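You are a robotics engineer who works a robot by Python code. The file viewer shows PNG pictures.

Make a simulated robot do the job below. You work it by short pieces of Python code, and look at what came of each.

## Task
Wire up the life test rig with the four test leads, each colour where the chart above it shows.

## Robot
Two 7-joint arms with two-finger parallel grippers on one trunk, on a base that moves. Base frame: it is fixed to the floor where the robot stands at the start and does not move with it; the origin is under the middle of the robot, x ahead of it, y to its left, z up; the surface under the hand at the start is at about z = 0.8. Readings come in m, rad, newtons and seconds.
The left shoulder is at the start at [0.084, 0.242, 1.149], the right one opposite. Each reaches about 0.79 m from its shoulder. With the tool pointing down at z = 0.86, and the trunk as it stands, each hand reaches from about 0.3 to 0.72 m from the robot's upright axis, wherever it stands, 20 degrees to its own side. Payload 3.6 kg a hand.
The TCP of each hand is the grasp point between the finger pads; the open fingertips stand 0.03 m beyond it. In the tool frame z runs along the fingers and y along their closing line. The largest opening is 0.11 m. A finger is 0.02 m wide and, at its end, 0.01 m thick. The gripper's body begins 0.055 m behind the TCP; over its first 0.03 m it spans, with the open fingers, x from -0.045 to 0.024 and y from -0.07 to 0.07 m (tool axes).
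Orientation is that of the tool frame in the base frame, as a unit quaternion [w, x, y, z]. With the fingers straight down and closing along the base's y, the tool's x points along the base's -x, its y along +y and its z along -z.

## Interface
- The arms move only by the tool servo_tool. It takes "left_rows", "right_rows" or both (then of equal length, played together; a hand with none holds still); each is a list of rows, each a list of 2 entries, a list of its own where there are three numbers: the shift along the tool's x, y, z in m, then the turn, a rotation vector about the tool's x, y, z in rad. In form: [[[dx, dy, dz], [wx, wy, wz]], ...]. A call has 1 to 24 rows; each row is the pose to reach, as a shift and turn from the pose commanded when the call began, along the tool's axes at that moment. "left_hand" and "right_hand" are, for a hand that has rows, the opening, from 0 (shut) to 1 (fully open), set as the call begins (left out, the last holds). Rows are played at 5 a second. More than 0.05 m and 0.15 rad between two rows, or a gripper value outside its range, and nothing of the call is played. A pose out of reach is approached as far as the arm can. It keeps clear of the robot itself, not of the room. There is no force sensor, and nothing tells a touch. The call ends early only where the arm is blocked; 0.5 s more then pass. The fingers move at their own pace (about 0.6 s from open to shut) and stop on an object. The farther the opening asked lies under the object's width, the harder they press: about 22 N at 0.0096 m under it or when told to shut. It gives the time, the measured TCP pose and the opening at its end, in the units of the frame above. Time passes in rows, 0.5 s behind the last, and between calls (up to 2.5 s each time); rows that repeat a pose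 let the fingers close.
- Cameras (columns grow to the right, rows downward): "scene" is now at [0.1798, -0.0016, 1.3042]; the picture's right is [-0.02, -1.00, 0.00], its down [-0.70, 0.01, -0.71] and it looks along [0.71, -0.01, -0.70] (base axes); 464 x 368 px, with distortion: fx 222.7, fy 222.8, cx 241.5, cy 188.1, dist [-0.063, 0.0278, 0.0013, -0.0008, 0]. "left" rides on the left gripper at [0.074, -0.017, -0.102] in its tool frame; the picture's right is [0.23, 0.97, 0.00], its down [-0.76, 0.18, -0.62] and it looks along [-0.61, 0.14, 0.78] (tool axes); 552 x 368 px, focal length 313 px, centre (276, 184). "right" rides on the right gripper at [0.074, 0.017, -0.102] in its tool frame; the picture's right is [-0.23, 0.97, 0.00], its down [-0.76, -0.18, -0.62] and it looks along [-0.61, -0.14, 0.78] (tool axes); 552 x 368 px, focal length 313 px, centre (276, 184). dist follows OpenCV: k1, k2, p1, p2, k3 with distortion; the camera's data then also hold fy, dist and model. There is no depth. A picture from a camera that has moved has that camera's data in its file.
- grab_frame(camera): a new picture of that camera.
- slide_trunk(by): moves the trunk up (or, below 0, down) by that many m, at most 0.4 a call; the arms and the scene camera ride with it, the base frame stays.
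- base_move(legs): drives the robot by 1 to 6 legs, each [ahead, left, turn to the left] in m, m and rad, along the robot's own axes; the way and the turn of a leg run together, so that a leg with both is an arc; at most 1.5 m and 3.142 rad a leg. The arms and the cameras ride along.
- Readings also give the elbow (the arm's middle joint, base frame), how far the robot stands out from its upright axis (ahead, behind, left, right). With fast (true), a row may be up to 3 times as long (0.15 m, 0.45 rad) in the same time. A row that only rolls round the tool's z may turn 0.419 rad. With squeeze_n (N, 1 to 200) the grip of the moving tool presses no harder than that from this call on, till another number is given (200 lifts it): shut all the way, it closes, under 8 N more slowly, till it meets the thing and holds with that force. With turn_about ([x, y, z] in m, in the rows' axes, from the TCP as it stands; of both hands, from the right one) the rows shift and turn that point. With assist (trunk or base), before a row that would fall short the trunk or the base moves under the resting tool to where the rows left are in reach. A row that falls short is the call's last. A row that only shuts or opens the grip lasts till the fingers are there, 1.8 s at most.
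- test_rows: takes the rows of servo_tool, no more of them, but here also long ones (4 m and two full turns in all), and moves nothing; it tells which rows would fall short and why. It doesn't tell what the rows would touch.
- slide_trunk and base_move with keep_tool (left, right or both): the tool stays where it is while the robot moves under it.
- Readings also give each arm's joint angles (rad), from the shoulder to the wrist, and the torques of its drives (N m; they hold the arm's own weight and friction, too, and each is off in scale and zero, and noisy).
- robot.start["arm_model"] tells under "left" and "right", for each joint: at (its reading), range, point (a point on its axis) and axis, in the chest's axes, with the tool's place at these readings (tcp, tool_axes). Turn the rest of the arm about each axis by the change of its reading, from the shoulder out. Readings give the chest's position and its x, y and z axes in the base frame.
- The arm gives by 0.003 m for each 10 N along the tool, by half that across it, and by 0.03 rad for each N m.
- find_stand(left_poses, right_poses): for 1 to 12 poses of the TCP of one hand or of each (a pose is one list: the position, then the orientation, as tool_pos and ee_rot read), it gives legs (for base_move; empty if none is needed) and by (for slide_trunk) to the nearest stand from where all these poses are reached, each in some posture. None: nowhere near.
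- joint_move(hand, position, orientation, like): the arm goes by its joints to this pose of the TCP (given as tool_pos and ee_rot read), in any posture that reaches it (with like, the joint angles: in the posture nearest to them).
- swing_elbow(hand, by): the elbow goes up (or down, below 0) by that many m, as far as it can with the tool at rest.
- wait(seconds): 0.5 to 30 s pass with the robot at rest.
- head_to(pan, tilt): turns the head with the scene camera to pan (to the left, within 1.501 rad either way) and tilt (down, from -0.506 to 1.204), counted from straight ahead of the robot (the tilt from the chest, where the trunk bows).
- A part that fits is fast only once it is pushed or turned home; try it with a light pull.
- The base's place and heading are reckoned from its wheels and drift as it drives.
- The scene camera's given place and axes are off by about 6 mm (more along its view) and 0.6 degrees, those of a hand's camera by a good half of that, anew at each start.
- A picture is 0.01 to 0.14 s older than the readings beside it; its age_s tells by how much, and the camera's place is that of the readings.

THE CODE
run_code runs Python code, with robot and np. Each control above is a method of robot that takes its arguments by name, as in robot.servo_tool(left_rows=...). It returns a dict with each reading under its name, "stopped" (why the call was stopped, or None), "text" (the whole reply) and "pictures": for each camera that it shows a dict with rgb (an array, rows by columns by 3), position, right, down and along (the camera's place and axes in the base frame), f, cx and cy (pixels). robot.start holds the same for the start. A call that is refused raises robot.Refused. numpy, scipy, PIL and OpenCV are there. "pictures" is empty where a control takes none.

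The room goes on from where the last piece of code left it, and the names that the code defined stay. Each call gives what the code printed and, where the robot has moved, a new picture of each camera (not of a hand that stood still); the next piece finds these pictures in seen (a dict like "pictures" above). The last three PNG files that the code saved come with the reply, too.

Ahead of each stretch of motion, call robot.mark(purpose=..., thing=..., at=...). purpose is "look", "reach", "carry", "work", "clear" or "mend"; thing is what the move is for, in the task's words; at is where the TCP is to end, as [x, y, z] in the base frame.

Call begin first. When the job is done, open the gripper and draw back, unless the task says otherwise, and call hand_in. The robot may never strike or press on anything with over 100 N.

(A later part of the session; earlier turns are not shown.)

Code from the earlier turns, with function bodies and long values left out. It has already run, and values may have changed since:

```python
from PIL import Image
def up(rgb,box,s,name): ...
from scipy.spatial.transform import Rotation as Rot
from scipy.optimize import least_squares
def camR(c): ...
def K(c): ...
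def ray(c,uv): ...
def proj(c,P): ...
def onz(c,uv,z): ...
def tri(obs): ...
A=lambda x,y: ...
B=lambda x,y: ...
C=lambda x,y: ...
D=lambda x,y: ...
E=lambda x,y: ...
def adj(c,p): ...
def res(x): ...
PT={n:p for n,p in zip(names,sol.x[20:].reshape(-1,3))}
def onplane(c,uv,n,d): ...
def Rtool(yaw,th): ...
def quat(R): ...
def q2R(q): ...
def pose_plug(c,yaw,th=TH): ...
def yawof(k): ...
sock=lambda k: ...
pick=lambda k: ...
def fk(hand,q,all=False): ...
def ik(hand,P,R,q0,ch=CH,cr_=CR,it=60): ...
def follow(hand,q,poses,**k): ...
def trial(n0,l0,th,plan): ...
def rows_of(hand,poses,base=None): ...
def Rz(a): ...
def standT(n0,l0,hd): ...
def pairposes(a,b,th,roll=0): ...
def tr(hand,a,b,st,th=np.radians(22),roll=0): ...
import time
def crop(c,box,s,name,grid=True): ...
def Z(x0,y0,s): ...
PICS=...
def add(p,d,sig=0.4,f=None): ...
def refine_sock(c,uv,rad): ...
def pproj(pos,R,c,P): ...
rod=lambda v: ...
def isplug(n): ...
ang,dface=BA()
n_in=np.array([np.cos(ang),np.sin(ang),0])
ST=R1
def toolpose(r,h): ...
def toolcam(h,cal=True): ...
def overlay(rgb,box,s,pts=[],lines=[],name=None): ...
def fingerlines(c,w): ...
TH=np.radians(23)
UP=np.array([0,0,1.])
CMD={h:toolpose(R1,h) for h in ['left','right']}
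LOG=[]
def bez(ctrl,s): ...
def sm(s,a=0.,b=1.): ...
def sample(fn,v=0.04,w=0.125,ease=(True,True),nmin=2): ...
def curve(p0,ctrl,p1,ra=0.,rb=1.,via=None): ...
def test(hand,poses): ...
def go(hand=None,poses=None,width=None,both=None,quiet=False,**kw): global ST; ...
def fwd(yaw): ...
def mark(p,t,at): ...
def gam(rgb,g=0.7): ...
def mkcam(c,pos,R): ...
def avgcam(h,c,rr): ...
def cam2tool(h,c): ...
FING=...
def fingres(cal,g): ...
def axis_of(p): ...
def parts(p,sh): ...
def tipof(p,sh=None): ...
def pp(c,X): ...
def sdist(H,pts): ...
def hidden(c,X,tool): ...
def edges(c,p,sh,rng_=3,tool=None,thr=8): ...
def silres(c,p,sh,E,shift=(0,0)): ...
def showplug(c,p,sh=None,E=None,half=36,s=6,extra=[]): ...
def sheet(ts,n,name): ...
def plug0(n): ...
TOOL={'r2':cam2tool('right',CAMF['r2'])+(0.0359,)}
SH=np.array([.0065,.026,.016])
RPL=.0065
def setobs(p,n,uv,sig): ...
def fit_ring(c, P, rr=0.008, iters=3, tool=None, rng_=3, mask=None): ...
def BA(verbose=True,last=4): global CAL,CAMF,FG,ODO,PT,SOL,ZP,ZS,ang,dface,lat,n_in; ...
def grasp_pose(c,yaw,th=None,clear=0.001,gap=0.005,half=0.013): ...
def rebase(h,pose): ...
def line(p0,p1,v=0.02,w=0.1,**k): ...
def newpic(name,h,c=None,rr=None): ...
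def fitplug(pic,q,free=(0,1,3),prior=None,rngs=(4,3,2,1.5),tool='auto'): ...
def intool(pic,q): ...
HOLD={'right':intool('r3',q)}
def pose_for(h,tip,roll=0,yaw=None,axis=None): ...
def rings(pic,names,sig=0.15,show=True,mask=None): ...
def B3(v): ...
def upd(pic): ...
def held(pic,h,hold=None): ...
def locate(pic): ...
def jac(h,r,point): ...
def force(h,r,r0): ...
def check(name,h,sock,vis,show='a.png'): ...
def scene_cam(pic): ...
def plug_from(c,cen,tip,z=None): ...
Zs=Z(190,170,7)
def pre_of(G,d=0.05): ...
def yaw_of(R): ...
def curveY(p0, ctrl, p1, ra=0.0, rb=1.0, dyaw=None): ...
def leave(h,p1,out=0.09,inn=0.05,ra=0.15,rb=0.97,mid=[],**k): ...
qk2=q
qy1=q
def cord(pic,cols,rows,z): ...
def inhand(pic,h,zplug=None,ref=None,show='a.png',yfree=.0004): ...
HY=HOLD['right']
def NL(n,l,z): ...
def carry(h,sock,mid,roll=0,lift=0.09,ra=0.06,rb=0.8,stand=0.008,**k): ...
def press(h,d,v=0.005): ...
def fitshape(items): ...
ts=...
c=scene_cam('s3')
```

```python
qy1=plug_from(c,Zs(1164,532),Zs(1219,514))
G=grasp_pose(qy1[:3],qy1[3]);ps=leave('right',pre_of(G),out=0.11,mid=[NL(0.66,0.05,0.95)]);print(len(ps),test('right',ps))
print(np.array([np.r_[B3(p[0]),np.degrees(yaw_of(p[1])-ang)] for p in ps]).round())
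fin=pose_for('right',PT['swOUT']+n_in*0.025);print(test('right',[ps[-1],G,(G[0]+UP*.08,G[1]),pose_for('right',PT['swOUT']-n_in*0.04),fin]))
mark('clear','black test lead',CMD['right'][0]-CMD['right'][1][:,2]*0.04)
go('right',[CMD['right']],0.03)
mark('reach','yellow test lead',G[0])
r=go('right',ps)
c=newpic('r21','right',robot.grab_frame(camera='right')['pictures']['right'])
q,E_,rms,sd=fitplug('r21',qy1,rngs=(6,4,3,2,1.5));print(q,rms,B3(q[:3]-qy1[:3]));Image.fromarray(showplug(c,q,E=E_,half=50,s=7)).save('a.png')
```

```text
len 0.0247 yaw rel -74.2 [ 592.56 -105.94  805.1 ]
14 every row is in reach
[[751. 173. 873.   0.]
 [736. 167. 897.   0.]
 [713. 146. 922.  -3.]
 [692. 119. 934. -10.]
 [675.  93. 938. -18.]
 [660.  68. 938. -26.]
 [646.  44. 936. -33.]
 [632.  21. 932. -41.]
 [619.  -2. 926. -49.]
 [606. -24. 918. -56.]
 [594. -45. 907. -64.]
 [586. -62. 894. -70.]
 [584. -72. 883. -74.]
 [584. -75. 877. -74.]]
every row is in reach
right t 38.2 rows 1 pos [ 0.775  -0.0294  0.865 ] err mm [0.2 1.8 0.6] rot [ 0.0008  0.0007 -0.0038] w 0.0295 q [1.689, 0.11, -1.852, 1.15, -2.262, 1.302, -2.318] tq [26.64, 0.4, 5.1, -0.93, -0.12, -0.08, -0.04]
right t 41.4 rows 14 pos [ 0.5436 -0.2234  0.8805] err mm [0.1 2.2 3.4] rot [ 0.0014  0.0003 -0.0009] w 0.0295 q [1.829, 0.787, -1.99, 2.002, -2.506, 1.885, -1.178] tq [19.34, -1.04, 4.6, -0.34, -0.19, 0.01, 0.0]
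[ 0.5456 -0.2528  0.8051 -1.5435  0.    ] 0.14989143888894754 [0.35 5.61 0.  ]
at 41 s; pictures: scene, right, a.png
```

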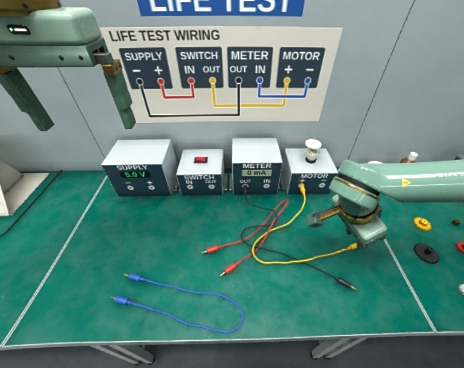

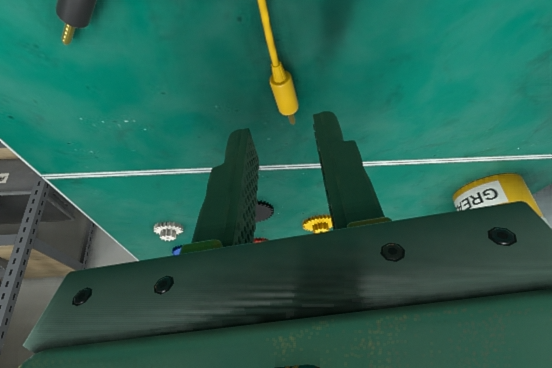

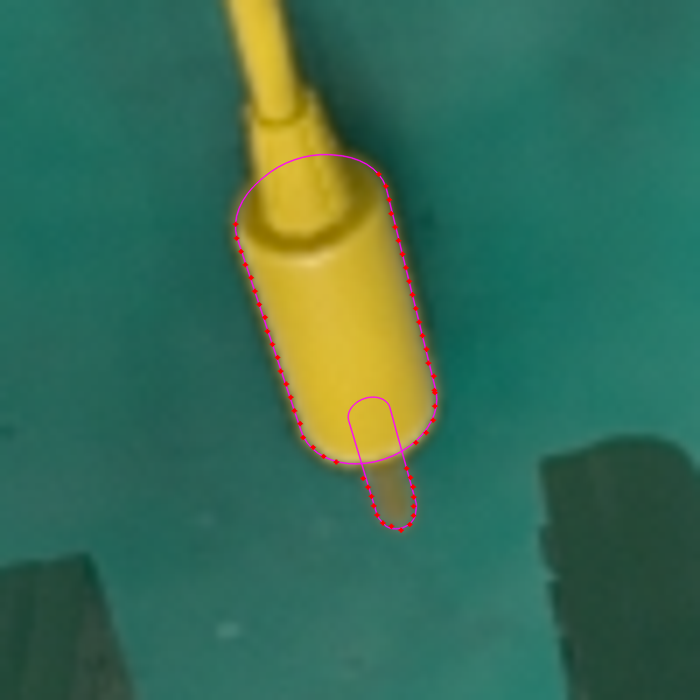

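```python
qy1=q
qq,_,rms,sd=fitplug('r21',q,free=(0,1,2,3));print('free z',qq,rms,sd)
rebase('right',TOOL['r21'][:2])
G=grasp_pose(qy1[:3],qy1[3]);print(G[0])
go('right',line(CMD['right'],G,v=0.022))
r=go('right',[G],0.0)
c=newpic('r22','right',robot.grab_frame(camera='right')['pictures']['right']);print(TOOL['r22'][0])
HOLD['right']=inhand('r22','right',ZP+0.0006,ref=HY)
```

```text
free z [ 0.5456 -0.2528  0.8051 -1.5436  0.    ] 0.15385813189698613 [0.     0.0005 0.0004 0.0017]
rebase [0.3 2.4 2.7] [ 0.0007 -0.0002 -0.0008]
[ 0.5453 -0.2399  0.8311]
right t 42.6 rows 5 pos [ 0.5452 -0.2417  0.8321] err mm [-0.1 -1.8  1. ] rot [-0.0017  0.0012 -0.0001] w 0.0295 q [1.724, 0.792, -2.016, 1.922, -2.557, 1.77, -1.166] tq [17.46, 1.11, 4.21, 0.25, -0.05, 0.06, -0.05]
right t 43.2 rows 1 pos [ 0.5453 -0.2413  0.832 ] err mm [ 0.  -1.4  0.9] rot [-0.0003 -0.0008 -0.0026] w 0.0117 q [1.724, 0.792, -2.016, 1.925, -2.56, 1.77, -1.161] tq [16.96, 0.8, 4.02, 0.47, 0.18, 0.19, 0.0]
[ 0.5453 -0.2406  0.8314]
pin edges 14 shift [-0.97 -0.19] in tool (array([-0.0009, -0.0001,  0.0283]), array([-0.9198, -0.006 ,  0.3924]), array([-0.0276, -0.0003,  0.0397]))
at 43 s; pictures: scene, right, a.png
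```

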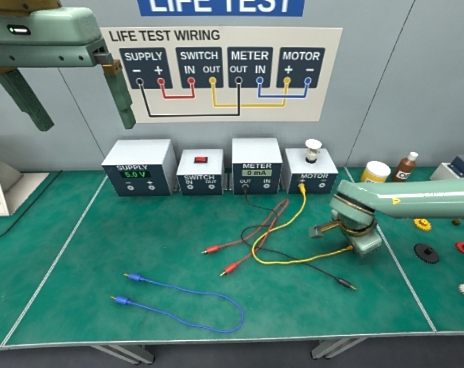

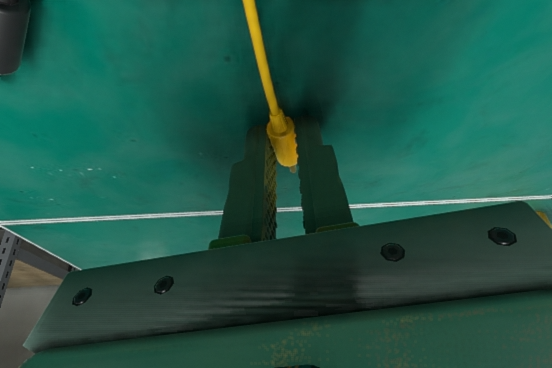

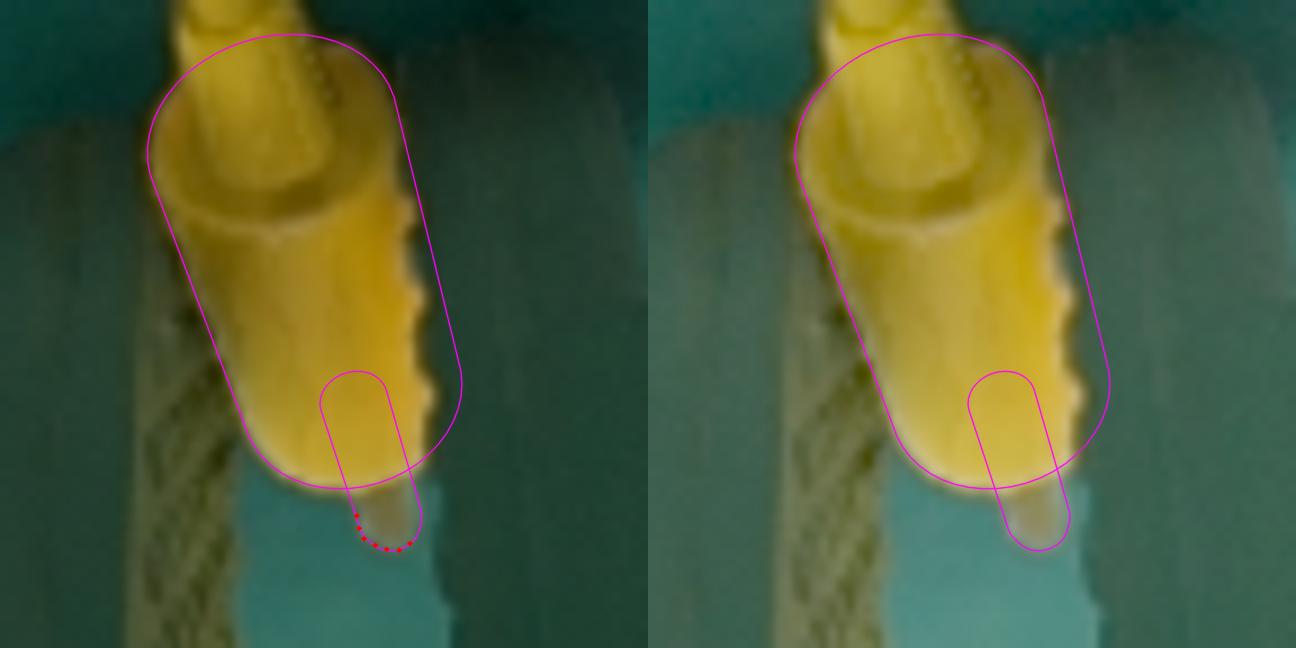

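```python
rebase('right',TOOL['r22'][:2])
ps=carry('right','swOUT',[NL(0.66,-0.06,0.96),NL(0.68,0.10,0.95),NL(0.68,0.24,0.94)],rb=0.72);print(len(ps),test('right',ps))
print(np.array([np.r_[B3(p[0]),np.degrees(yaw_of(p[1])-ang)] for p in ps]).round())
mark('carry','yellow test lead',pose_for('right',PT['swOUT']+n_in*0.016)[0])
r=go('right',ps);RFREE=r
q=check('r23','right','swOUT',['swIN'])
```

```text
rebase [ 0.  -0.8  0.3] [-0.0018 -0.0007 -0.0016]
18 every row is in reach
[[590. -89. 839. -73.]
 [593. -86. 862. -73.]
 [604. -77. 890. -69.]
 [617. -57. 911. -64.]
 [630. -32. 924. -57.]
 [641.  -4. 932. -51.]
 [650.  26. 936. -44.]
 [657.  57. 937. -38.]
 [663.  88. 935. -32.]
 [669. 118. 932. -26.]
 [673. 149. 927. -20.]
 [677. 179. 920. -13.]
 [681. 209. 910.  -7.]
 [687. 237. 898.  -1.]
 [696. 262. 881.   0.]
 [715. 273. 867.   0.]
 [730. 274. 865.   0.]
 [735. 274. 864.   0.]]
right t 47.2 rows 18 pos [0.7808 0.071  0.8609] err mm [-0.8 -0.2 -3.6] rot [ 0.0028  0.0005 -0.0034] w 0.0117 q [1.651, -0.187, -1.852, 0.883, -2.243, 1.339, -2.309] tq [26.18, -0.31, 3.88, -0.69, -0.28, -0.18, 0.03]
swIN d mm [ 0.54 -0.49] r 9.12 rms 0.064 60
locate [ 0.29 -0.42  0.29] [ 0.     -0.0002 -0.0003] rms 0.07
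tip-socket [-7.65  0.17 -3.08] yaw,pitch -0.0031 -0.0008 tool-cmd [ 0.37  0.21 -3.04]
at 47 s; pictures: scene, right, a.png
```

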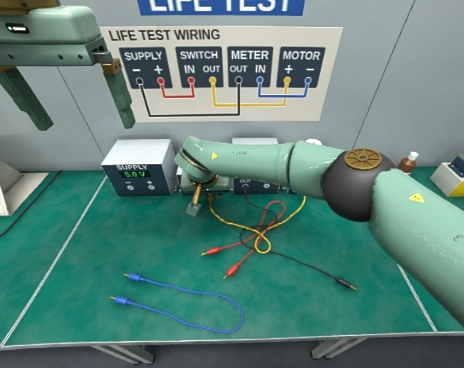

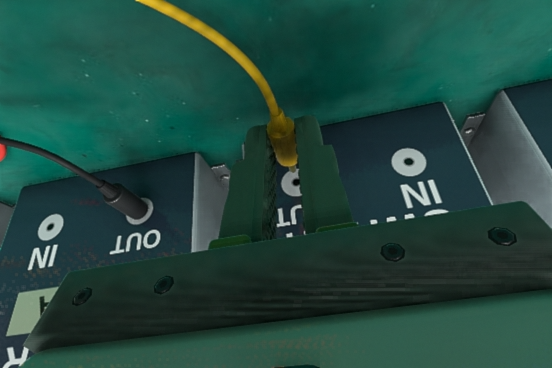

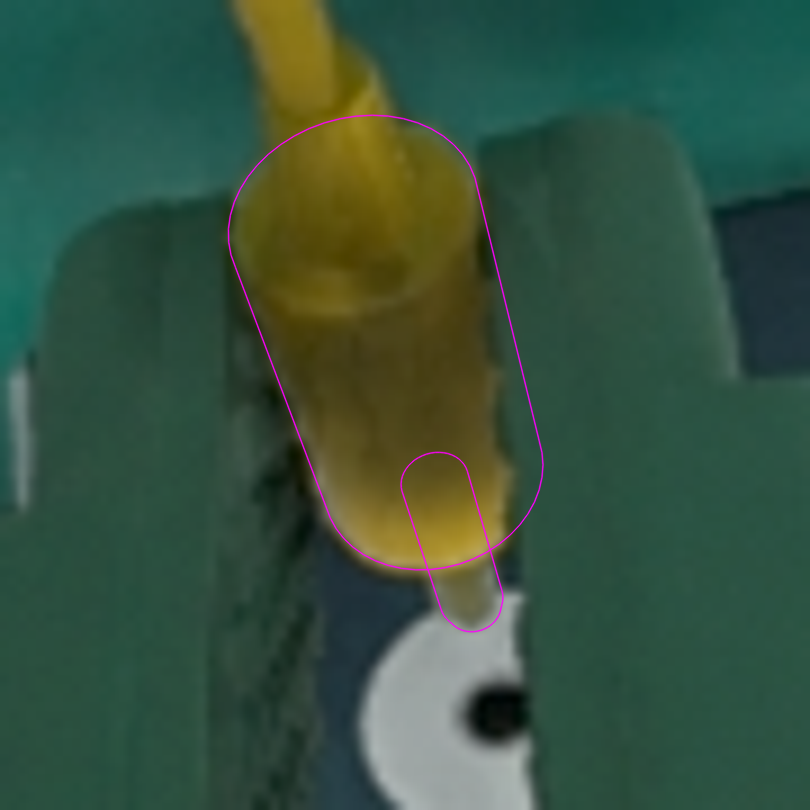

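```python
ts=rings('r23',['swIN','metIN']);locate('r23')
q=held('r23','right');print('tip-socket',B3(tipof(q)-PT['swOUT']))
def seated(sock,depth=0.016): return np.r_[PT[sock]+n_in*(depth-0.029),ang,0]
def seatcheck(pic,sock,half=36,s=9,sh=None):
    c=CAMF[pic];q0=seated(sock);q=q0.copy();sh=SH if sh is None else sh
    for rg in (3,2,1.5):
        E=edges(c,q,sh,rg,TOOL.get(pic));E[1]=E[1][:0]
        mk=lambda x:np.r_[PT[sock]+axis_of(np.r_[0,0,0,ang+x[1],x[2]])*(x[0]-0.013),ang+x[1],x[2]]
        so=least_squares(lambda x:np.r_[silres(c,mk(x),sh,E)/.3,x[1]/.05,x[2]/.05],[0,0,0],x_scale=[1e-3,.02,.02],loss='soft_l1');q=mk(so.x)
    print(sock,'gap mm',round(-so.x[0]*1e3,2),'yaw,pitch',so.x[1:],len(E[0]))
    m=pp(c,q0[:3])[0].round().astype(int)
    return np.hstack([showplug(c,q0,sh,half=half,s=s),overlay(gam(c['rgb'],.55),(m[0]-half,m[1]-half,m[0]+half,m[1]+half),s)])
Image.fromarray(np.vstack([seatcheck('r23','metOUT',sh=np.array([.0063,.026,.016])),seatcheck('r16','mot+')])).save('a.png')
```

```text
swIN d mm [ 0.01 -0.01] r 9.11 rms 0.067 60
metIN d mm [-0.07  0.01] r 9.21 rms 0.089 60
locate [ 0.35 -0.42  0.27] [ 0.0001 -0.0002 -0.0003] rms 0.05
tip-socket [-7.6   0.18 -3.1 ]
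metOUT gap mm 0.06 yaw,pitch [-0.0052 -0.0098] 83
mot+ gap mm 0.48 yaw,pitch [-0.0367 -0.034 ] 96
at 47 s; pictures: a.png
```

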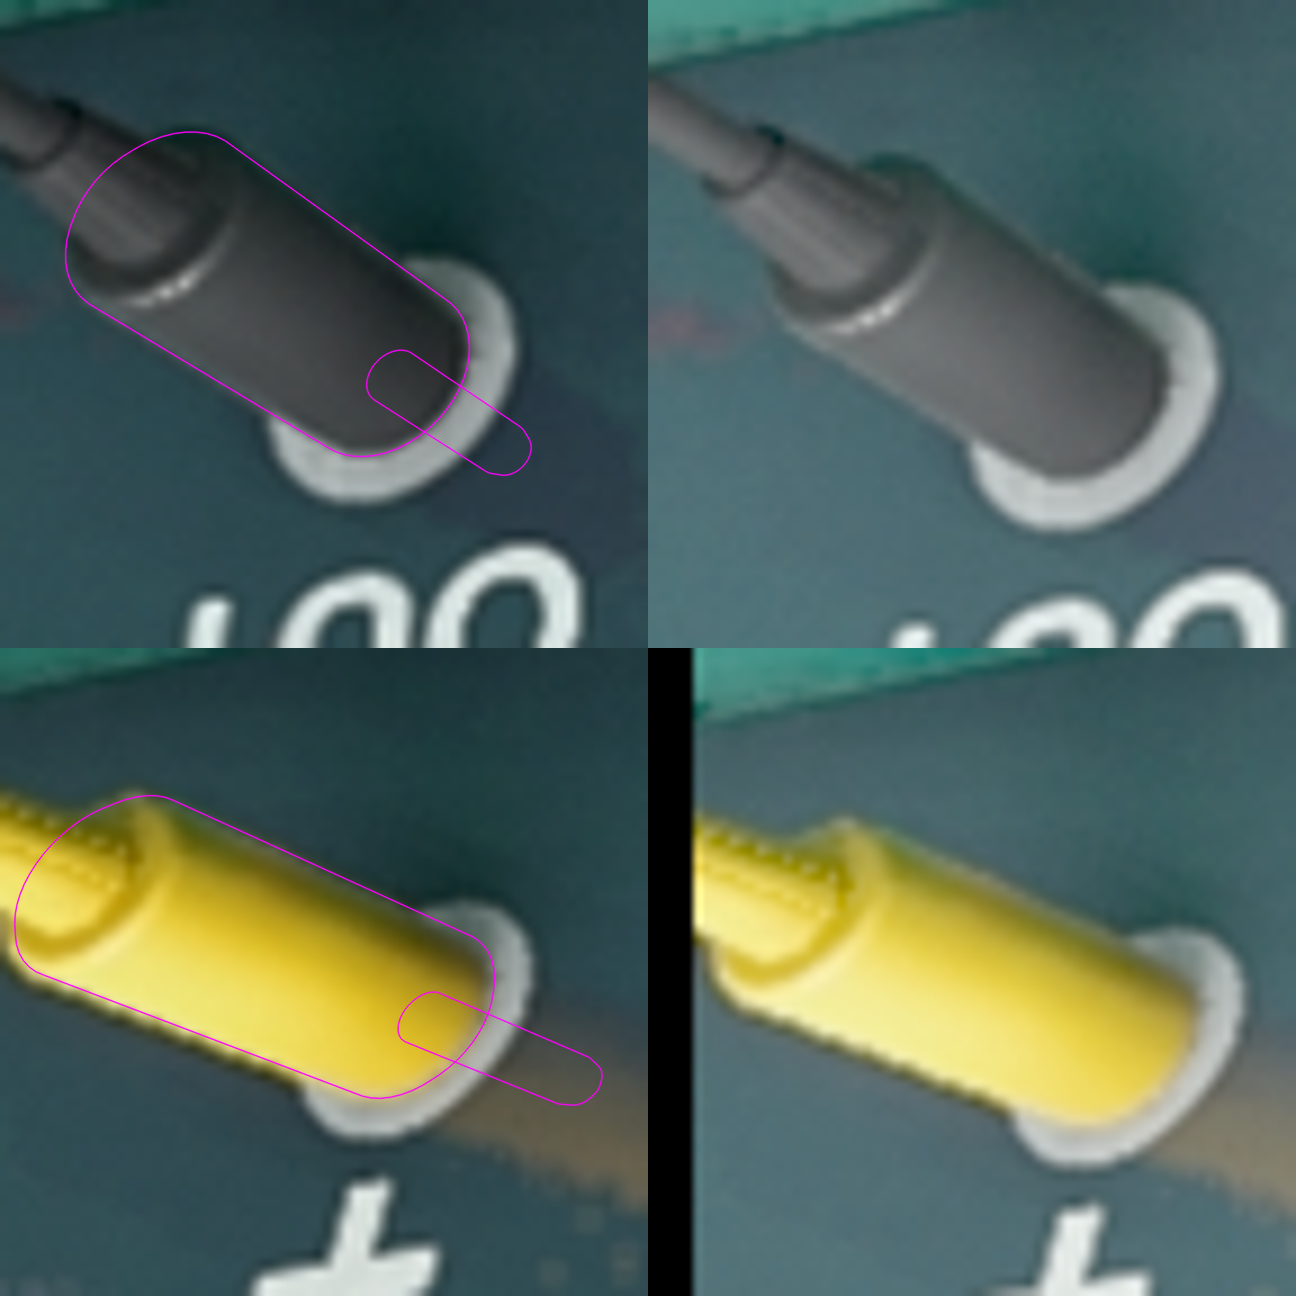

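```python
def mouth(h,sock,pic,name,vis,roll=0):
    global RFREE
    rebase(h,TOOL[pic][:2])
    tg=pose_for(h,PT[sock]-n_in*0.002,roll)
    RFREE=go(h,line(CMD[h],tg,v=0.004,ease=(False,False)))
    return check(name,h,sock,vis)
mark('work','yellow test lead',pose_for('right',PT['swOUT']+n_in*0.016)[0])
q=mouth('right','swOUT','r23','r24',['swIN','metIN'])
```

```text
rebase [ 0.5  0.1 -3.1] [ 0.0036 -0.0001 -0.0031]
right t 48.0 rows 2 pos [0.7863 0.07   0.8654] err mm [-1.1  0.4  0.9] rot [-0.0045  0.0058  0.0053] w 0.0117 q [1.655, -0.201, -1.85, 0.845, -2.229, 1.34, -2.351] tq [25.95, -1.05, 3.84, -0.66, -0.19, -0.14, -0.02]
swIN d mm [ 1.34 -0.18] r 9.16 rms 0.075 60
metIN d mm [-0.02 -0.25] r 9.27 rms 0.078 60
locate [ 0.88 -1.02 -0.33] [-0.0002 -0.      0.0001] rms 0.14
tip-socket [-2.23 -0.54  0.46] yaw,pitch 0.006 -0.0029 tool-cmd [-0.15 -0.65  0.58]
at 48 s; pictures: scene, right, a.png
```

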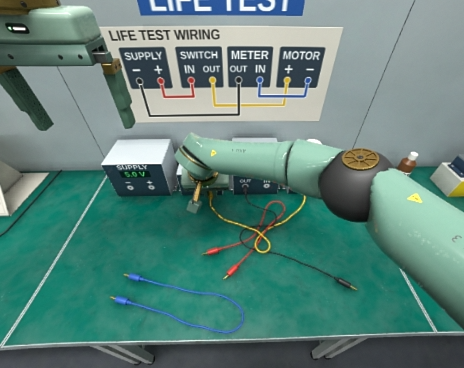

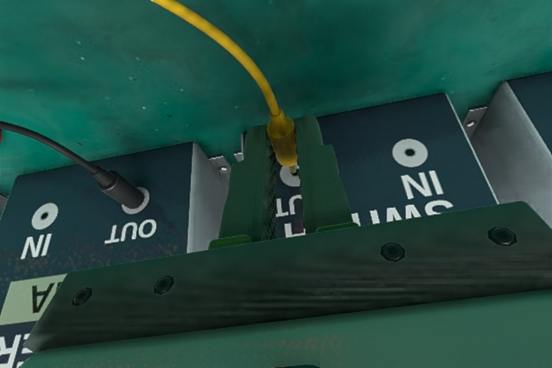

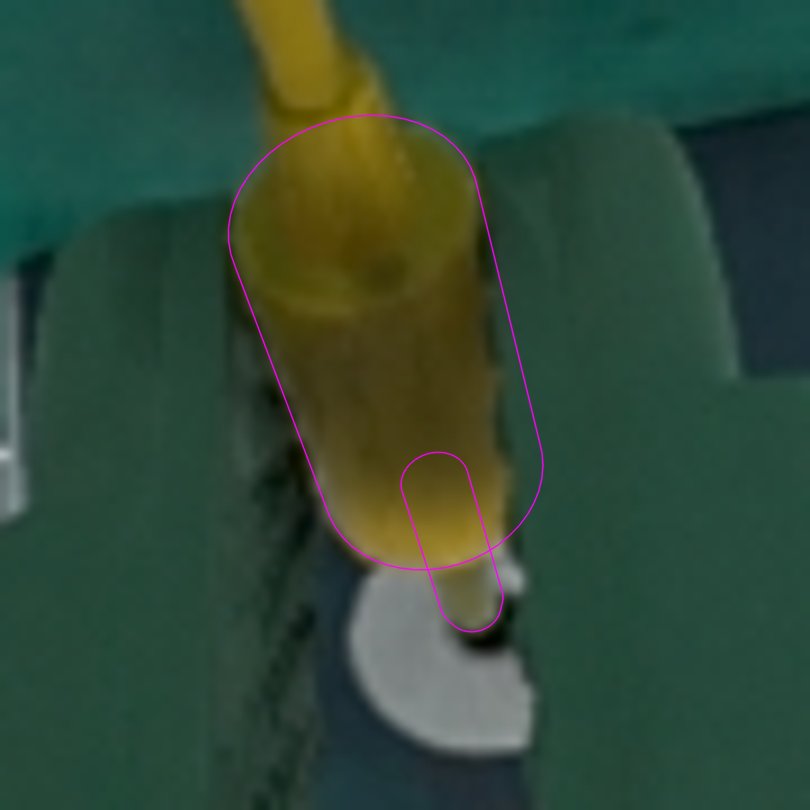

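```python
def home(h,q,sock,over=0.0235):
    e=tipof(q)-PT[sock];d=over-e@n_in;cor=-(e-n_in*(e@n_in))*0.8;p0=CMD[h]
    ps=[(P+cor,R) for P,R in line(p0,(p0[0]+n_in*d,p0[1]),v=0.005,ease=(True,True))]
    r=go(h,ps);print('force',force(h,r,RFREE))
home('right',q,'swOUT')
q=check('r25','right','swOUT',['swIN','metIN'])
```

```text
right t 50.0 rows 8 pos [0.8061 0.0652 0.8666] err mm [-6.2  1.9  2.5] rot [-0.0019  0.0197  0.0013] w 0.0117 q [1.616, -0.302, -1.826, 0.578, -2.162, 1.321, -2.524] tq [31.92, 3.05, 2.63, -3.88, -2.3, -2.14, -0.04]
force [12.8 -0.1  2.4]
swIN d mm [0.97 1.22] r 9.07 rms 0.064 60
metIN d mm [1.44 1.43] r 9.21 rms 0.091 60
locate [-0.2  -1.01 -1.12] [ 0.0005  0.0001 -0.0007] rms 0.11
tip-socket [16.3   0.47 -0.18] yaw,pitch 0.0015 -0.0185 tool-cmd [-6.94  0.14  0.94]
at 50 s; pictures: scene, right, a.png
```

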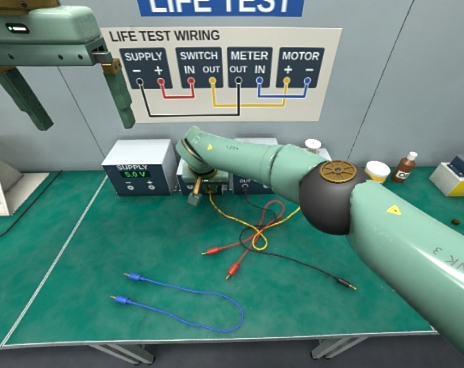

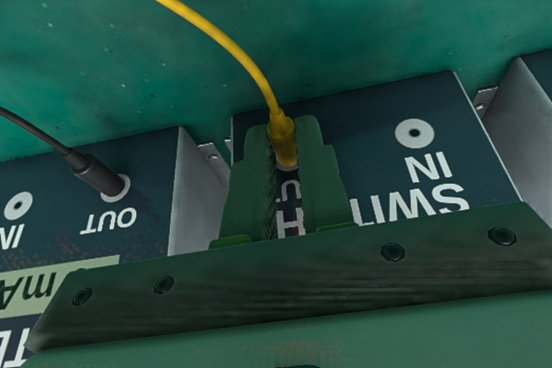

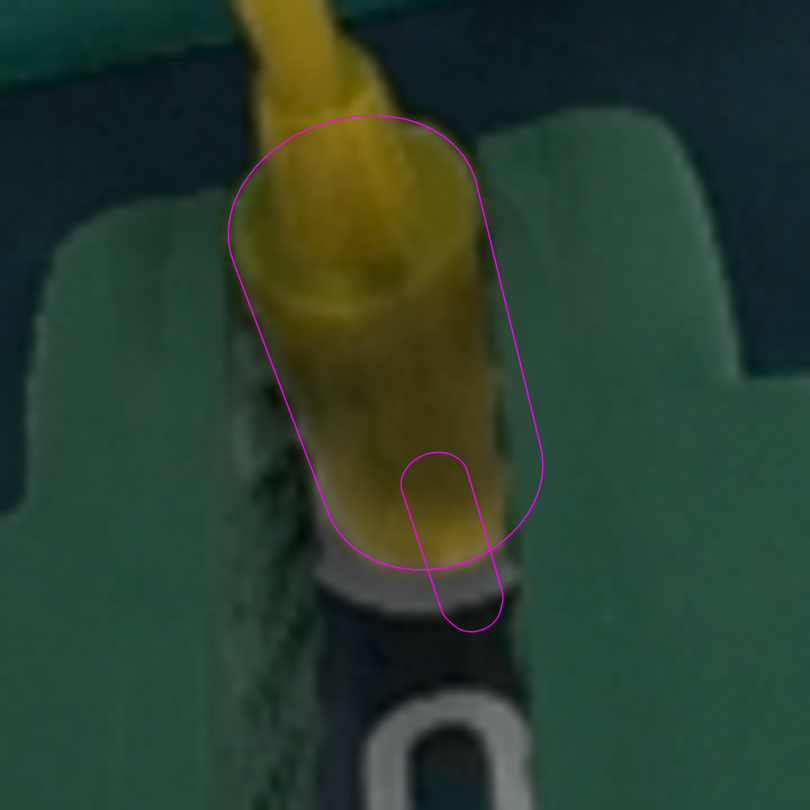

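```python
press('right',-0.0102)
q=check('r26','right','swOUT',['swIN','metIN'])
c=newpic('s4','scene',robot.grab_frame(camera='scene')['pictures']['scene']);c=scene_cam('s4');crop(c,(190,170,380,305),7,'b.png')
```

```text
right t 50.8 rows 3 pos [0.8051 0.0653 0.8651] err mm [ 2.7 -0.7  1. ] rot [-0.0066 -0.0042  0.0092] w 0.0117 q [1.634, -0.253, -1.84, 0.691, -2.194, 1.309, -2.442] tq [23.22, -0.86, 3.17, -0.92, 0.27, 0.54, 0.01]
force [-1.8 -1.6 -3.6]
swIN d mm [1.12 0.12] r 9.12 rms 0.08 60
metIN d mm [0.95 0.21] r 9.2 rms 0.069 60
locate [ 0.17 -1.02 -0.25] [-0.      0.     -0.0006] rms 0.08
tip-socket [16.09  0.35  0.09] yaw,pitch 0.0089 0.0043 tool-cmd [ 2.45 -0.35  0.28]
scene sway [-0.0006  0.0013  0.0008] 122
at 51 s; pictures: scene, left, a.png, b.png
```

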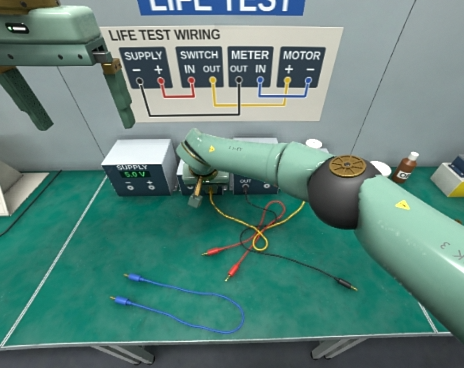

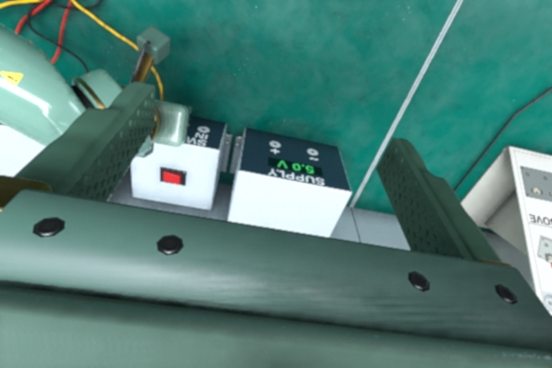

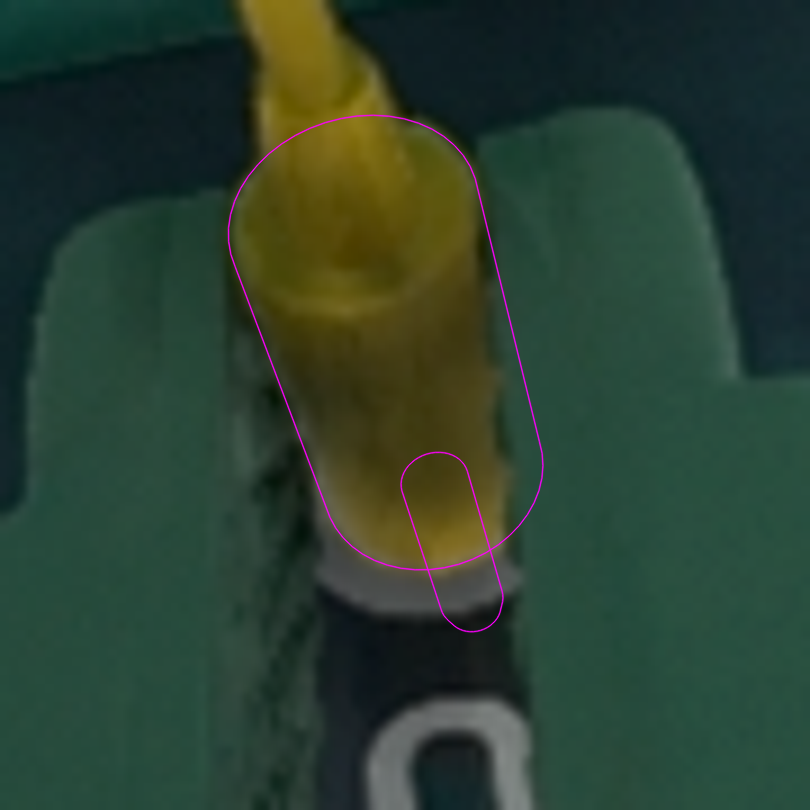

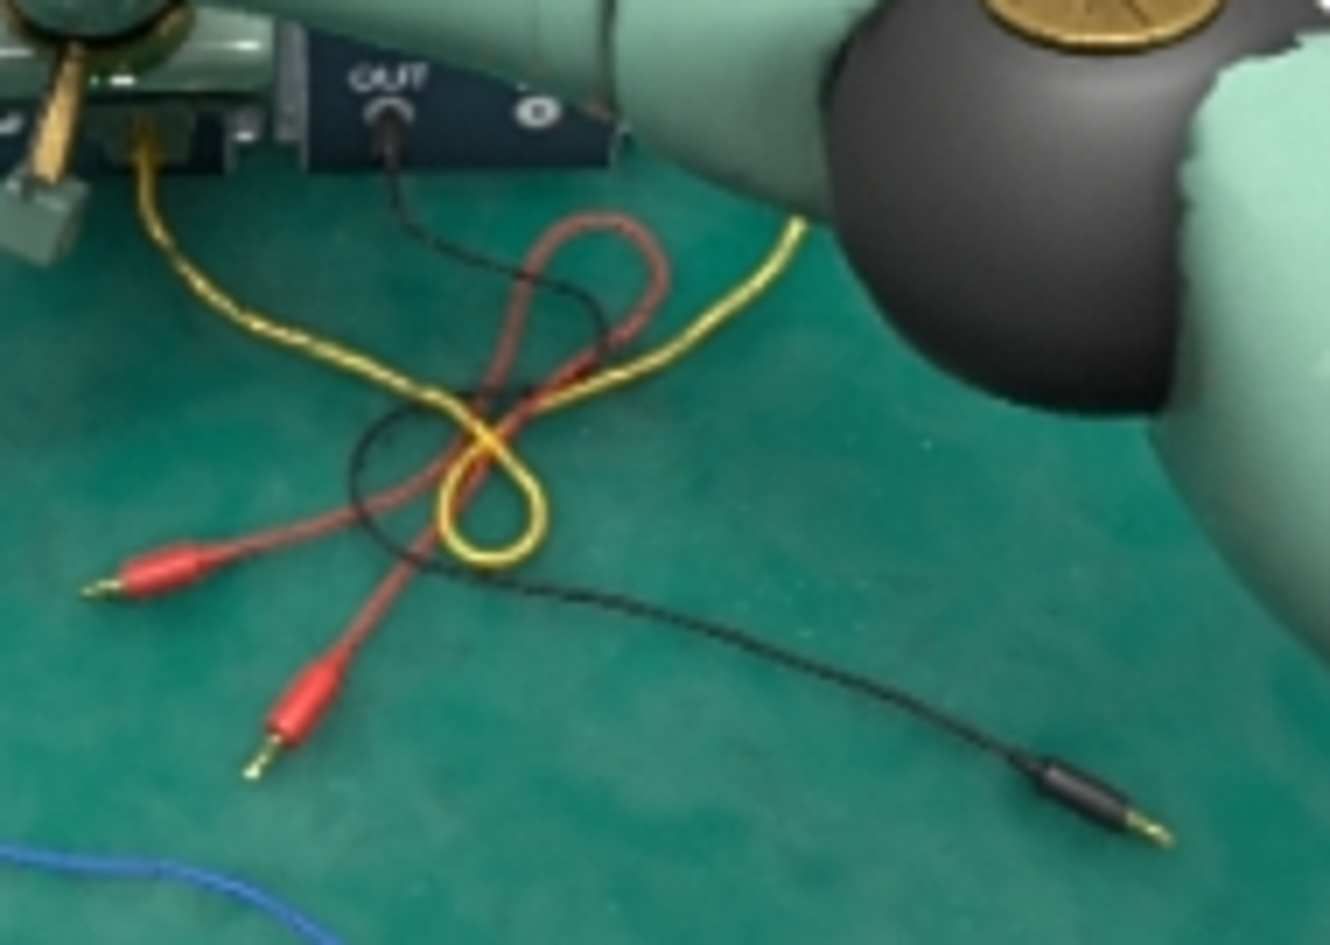

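```python
qk1=plug_from(c,Zs(1085,794),Zs(1174,843))
qr1=plug_from(c,Zs(300,705),Zs(249,779));qr2=plug_from(c,Zs(160,570),Zs(80,593))
CMD['left']=(np.mean([toolpose(l[2],'left')[0] for l in LOG],0),Rot.from_matrix(np.array([toolpose(l[2],'left')[1] for l in LOG])).mean().as_matrix());print(B3(CMD['left'][0]))
def test2(pl_,pr_):
    N=max(len(pl_),len(pr_));pl_=list(pl_)+[pl_[-1]]*(N-len(pl_));pr_=list(pr_)+[pr_[-1]]*(N-len(pr_));k=int(np.ceil(N/24))
    return robot.test_rows(left_rows=rows_of('left',pl_[::-1][::k][::-1]),right_rows=rows_of('right',pr_[::-1][::k][::-1]))['text']
park=(NL(0.55,-0.27,1.0),Rtool(ang+0.0,TH))
pr_=leave('right',park,out=0.14,inn=0,mid=[NL(0.62,0.1,1.0)]);print(len(pr_))
for th in [23,28,32]:
    G=grasp_pose(qk1[:3],qk1[3],np.radians(th));pre=pre_of(G)
    pl_=[CMD['left']]*3+sample(curveY(CMD['left'],[NL(0.52,0.25,1.05),pre[0]-G[1][:,2]*0.08],pre,0,0.95),v=0.04,w=0.135)+[G]
    print(th,len(pl_),test2(pl_,pr_))
```

```text
len 0.0286 yaw rel -125.2 [499.14 -42.89 805.1 ]
len 0.0295 yaw rel 146.5 [536.63 210.44 805.1 ]
len 0.0287 yaw rel 107.3 [587.5  260.23 805.1 ]
[ 594.68  410.63 1177.32]
19
23 24 right hand would fall short: row 17 (row 17: joint 7 at its end (1 is at the shoulder); short by 0.021 m and 0.0 rad; another posture of the arm reaches the last pose; with assist the robot looks for a place from which the rows are in reach)
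28 25 right hand would fall short: row 9 (row 9: joint 7 at its end (1 is at the shoulder); short by 0.022 m and 0.0 rad; another posture of the arm reaches the last pose; with assist the robot looks for a place from which the rows are in reach)
32 25 right hand would fall short: row 9 (row 9: joint 7 at its end (1 is at the shoulder); short by 0.022 m and 0.0 rad; another posture of the arm reaches the last pose; with assist the robot looks for a place from which the rows are in reach)
at 51 s; pictures: scene
```

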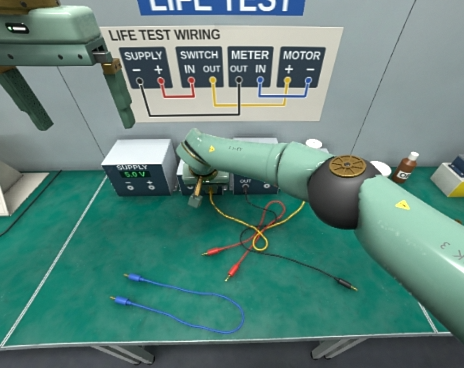

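```python
park=(NL(0.60,-0.21,0.99),Rtool(ang-0.35,TH))
pr_=leave('right',park,out=0.14,inn=0,mid=[NL(0.63,0.12,1.0)]);print(len(pr_))
for th in [23,27]:
    G=grasp_pose(qk1[:3],qk1[3],np.radians(th));pre=pre_of(G)
    pl_=[CMD['left']]*2+sample(curveY(CMD['left'],[NL(0.52,0.25,1.05),pre[0]-G[1][:,2]*0.08],pre,0,0.95),v=0.04,w=0.135)
    print(th,len(pl_),test2(pl_+[G],pr_))
    HOLD['left']=HOLD['right']
    ex=[G,(G[0]+UP*.08,G[1]),(NL(0.6,0.2,0.93),Rtool(ang-1,TH)),pose_for('left',PT['sup-']-n_in*.04),pose_for('left',PT['sup-']+n_in*.025)]
    print(test2(pl_[1::2]+ex,[pr_[min(i,len(pr_)-1)] for i in range(1,len(pl_),2)]))
    d=[np.linalg.norm(a[0]-b[0]) for a,b in zip(pl_,pr_+[pr_[-1]]*10)];print(np.round(d,2))
```

```text
17
23 22 every row is in reach
every row is in reach
[0.37 0.34 0.31 0.28 0.26 0.24 0.22 0.22 0.22 0.23 0.23 0.24 0.26 0.27 0.28 0.28 0.27 0.26 0.24 0.24 0.24 0.24]
27 23 every row is in reach
every row is in reach
[0.37 0.34 0.31 0.28 0.26 0.24 0.23 0.23 0.23 0.24 0.25 0.26 0.27 0.29 0.3  0.3  0.29 0.27 0.26 0.25 0.24 0.24 0.24]
at 51 s; pictures: scene
```

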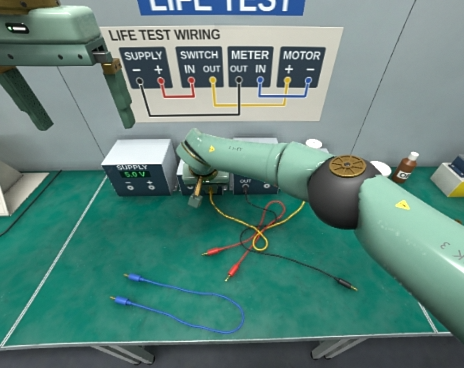

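```python
G=grasp_pose(qk1[:3],qk1[3]);pre=pre_of(G)
pl_=[CMD['left']]*4+sample(curveY(CMD['left'],[NL(0.52,0.25,1.05),pre[0]-G[1][:,2]*0.08],pre,0,0.95),v=0.04,w=0.135)
print(len(pl_),test2(pl_,pr_))
mark('clear','yellow test lead',CMD['right'][0]-CMD['right'][1][:,2]*0.04)
go('right',[CMD['right']],0.03)
mark('reach','black test lead',G[0])
r=go(both={'left':(pl_,0.03),'right':(pr_,None)})
```

```text
24 every row is in reach
right t 51.7 rows 1 pos [0.8023 0.0653 0.8653] err mm [-0.1 -0.7  1.2] rot [-0.0018  0.0055  0.0018] w 0.0297 q [1.632, -0.253, -1.84, 0.691, -2.19, 1.318, -2.442] tq [26.7, -0.7, 3.69, -0.57, -0.2, -0.11, -0.04]
left t 57.0 rows 24 pos [ 0.4955 -0.1522  0.8751] err mm [ 0.2 -0.2 -2. ] rot [0.0001 0.003  0.0014] w 0.0299 q [1.283, -0.318, -1.302, 1.101, 1.826, -1.744, -0.335] tq [11.61, -3.95, 4.83, 1.56, 0.18, 0.41, 0.08]
right t 57.0 rows 24 pos [ 0.5243 -0.3616  0.9928] err mm [ 0.7 -1.2  2.8] rot [-0.0052  0.0017  0.0013] w 0.0297 q [2.173, 1.375, -1.974, 2.077, -2.332, 1.609, -2.538] tq [13.35, -5.41, 5.4, -0.41, -0.25, -0.11, -0.06]
at 57 s; pictures: scene, right, left
```

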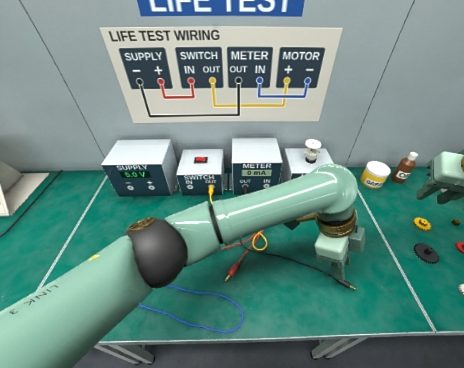

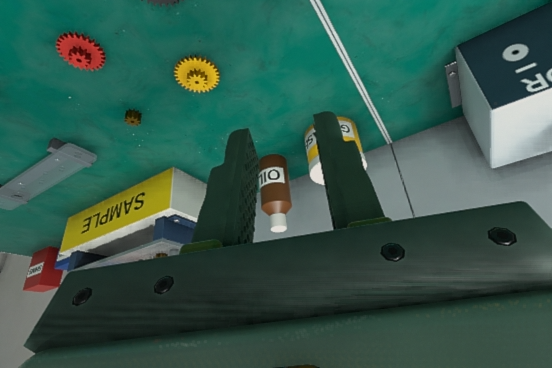

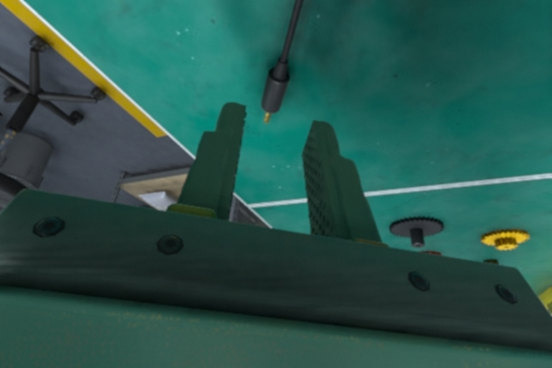

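```python
c=newpic('l2','left');RL2=ST
overlay(gam(c['rgb'],.7),(205,55,355,175),8,lines=[proj(toolcam('left'),[[FG[0],sg*(.0299/2+FG[2]),0],[FG[0],sg*(.0299/2+FG[2]),FG[1]],[-FG[0],sg*(.0299/2+FG[2]),FG[1]],[-FG[0],sg*(.0299/2+FG[2]),0]]) for sg in(1,-1)],name='a.png')
crop(gam(c['rgb'],.7),(205,55,355,175),8,'b.png')
```

```text
at 57 s; pictures: a.png, b.png
```

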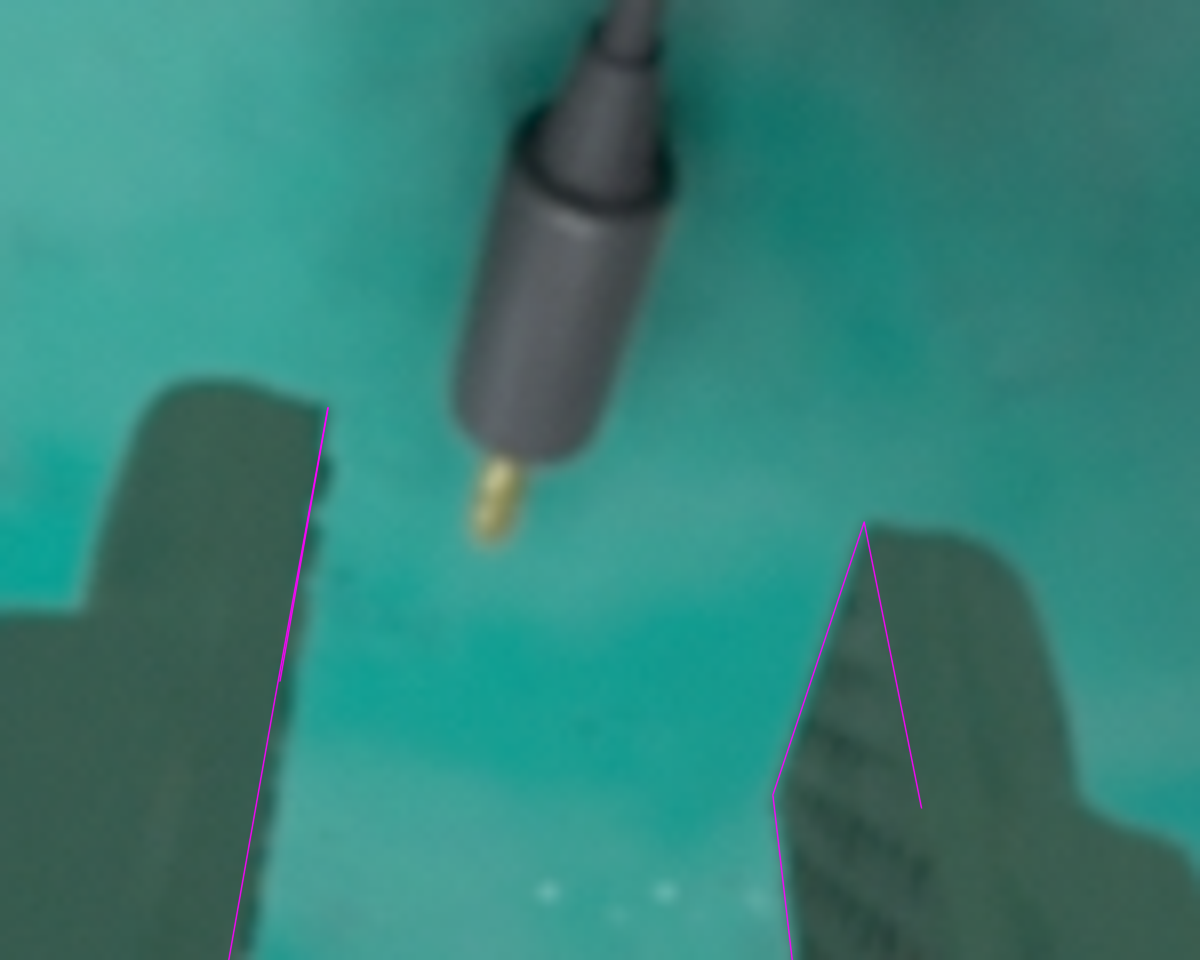

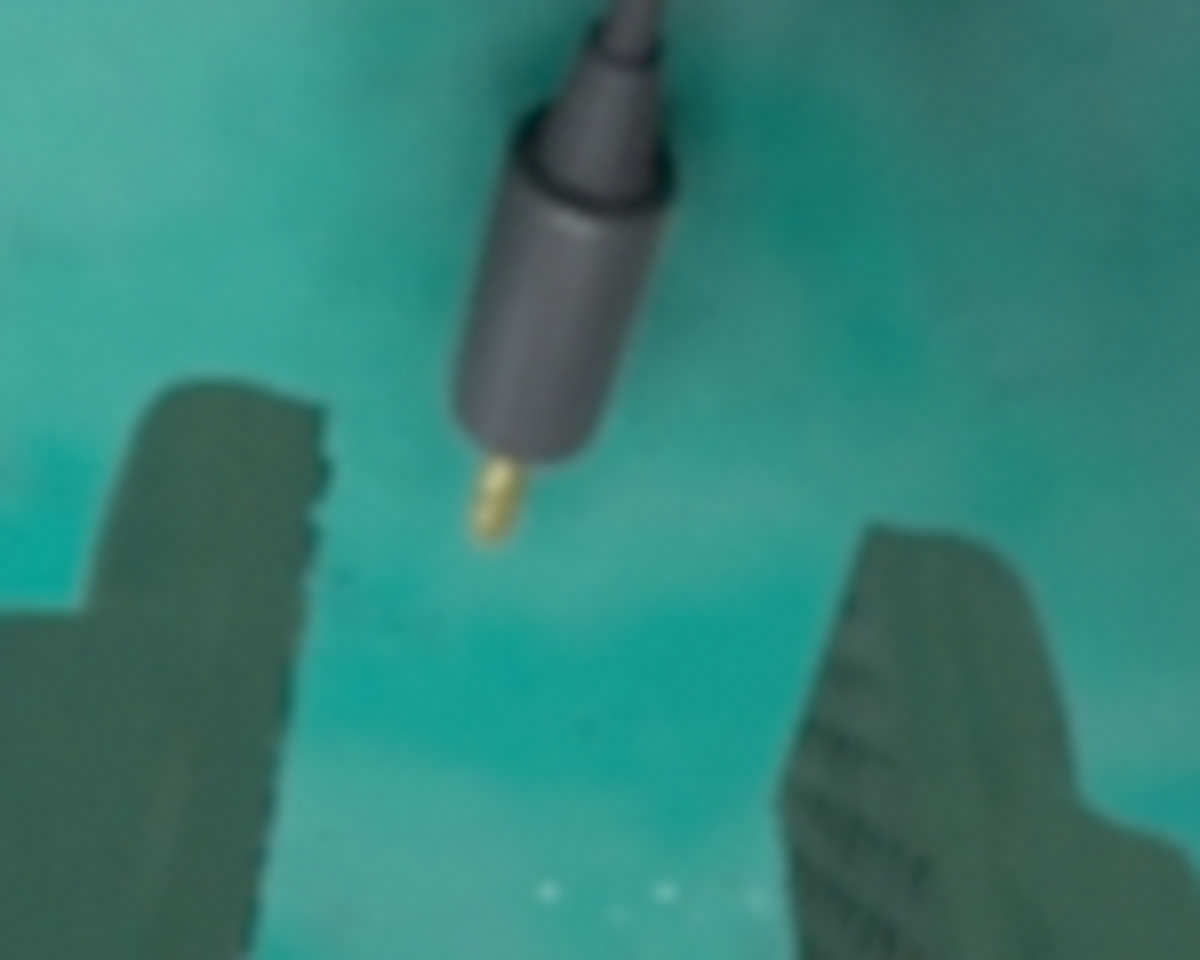

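```python
Zl=Z(205,55,8)
FING+=[('left',.0299,1,-1,Zl(330,403)),('left',.0299,1,1,Zl(867,520)),('left',.0299,-1,1,Zl(777,797))]
t0=time.time();BA(last=0);print(time.time()-t0)
c=newpic('l2','left',PICS['l2']['c'] if False else seen['left'],RL2)
SHY=SH.copy();SHK=np.array([.0063,.026,.016]);SH=SHK
q0=qk1.copy();q0[:3]=onz(c,Zl(560,288),ZP)
q,E_,rms,sd=fitplug('l2',q0);print(q,rms,B3(q[:3]-qk1[:3]),qk1[3]);Image.fromarray(showplug(c,q,E=E_,half=45,s=7)).save('a.png')
qq,_,rms,sd=fitplug('l2',q,free=(0,1,2,3));print('free z',qq,rms,sd)
```

```text
cost 88.5 n 283
cal [[-0.0011 -0.0042  0.0057  0.0013  0.0095  0.0043]
 [ 0.      0.0025  0.0013  0.0004  0.0002  0.001 ]
 [-0.0042 -0.0004 -0.0047 -0.0005  0.0038 -0.0006]] 
sd [[0.0015 0.0016 0.0008 0.0024 0.0023 0.0015]
 [0.0003 0.0004 0.0005 0.0017 0.0016 0.0014]
 [0.0002 0.0004 0.0004 0.0014 0.0013 0.0008]]
zp,zs,ang,n,fing [ 0.8055  0.8394 -0.2655  0.7839  0.0097  0.0301  0.0009] [0.0006 0.0004 0.0014 0.0004 0.0001 0.0004 0.0001] odo [-0.001  -0.0011 -0.    ]
r0 0.89 [-0.0001  0.0002 -0.0004 -0.0002  0.0001  0.0009] [('u2', -3.3)]
26.980396509170532
[ 0.4728 -0.1693  0.8055 -2.4425  0.    ] 0.37754532161455834 [1.51 3.96 0.44] -2.452121203074509
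free z [ 0.4688 -0.1732  0.8008 -2.4425  0.    ] 0.1915708925174571 [0.0004 0.0004 0.0005 0.0018]
at 57 s; pictures: a.png
```

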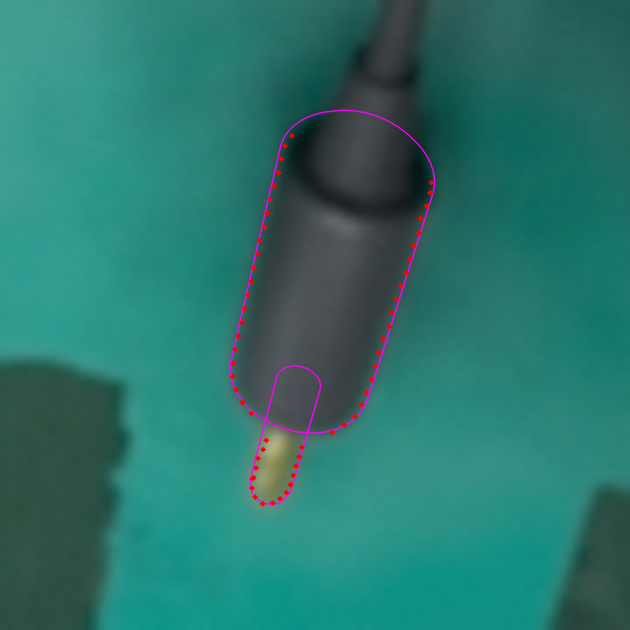

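```python
qk1=q
rebase('left',TOOL['l2'][:2])
G=grasp_pose(qk1[:3],qk1[3],clear=0.0007);print(G[0]);ps=line(CMD['left'],G,v=0.022);print(test('left',ps))
go('left',ps)
r=go('left',[G],0.0)
c=newpic('l3','left',robot.grab_frame(camera='left')['pictures']['left']);print(TOOL['l3'][0])
HR=HOLD['right'];HREF=(HR[0]*[1,0,1],HR[1]*[1,0,1],HR[2]*[1,0,1])
HOLD['left']=inhand('l3','left',ZP+0.0002,ref=HREF)
```

```text
rebase [ 0.2  0.4 -1.1] [-0.0008  0.0032  0.0016]
[ 0.4827 -0.1609  0.8313]
every row is in reach
left t 58.3 rows 5 pos [ 0.4832 -0.1599  0.8319] err mm [0.5 1.  0.6] rot [-0.0018 -0.0056 -0.0004] w 0.0299 q [1.201, -0.36, -1.34, 1.016, 1.716, -1.646, -0.415] tq [10.96, -4.29, 4.24, 2.42, 0.23, 0.4, 0.14]
left t 58.9 rows 1 pos [ 0.4837 -0.1601  0.8319] err mm [1.  0.8 0.6] rot [-0.0031 -0.0019 -0.0006] w 0.0114 q [1.201, -0.36, -1.339, 1.012, 1.716, -1.646, -0.419] tq [10.7, -3.92, 4.23, 2.11, 0.24, 0.28, 0.08]
[ 0.4832 -0.1603  0.8323]
pin edges 9 shift [1.63 0.2 ] in tool (array([-0.0032,  0.0003,  0.0302]), array([-0.9207,  0.    ,  0.3904]), array([-0.0299,  0.0003,  0.0415]))
at 59 s; pictures: scene, left, a.png
```

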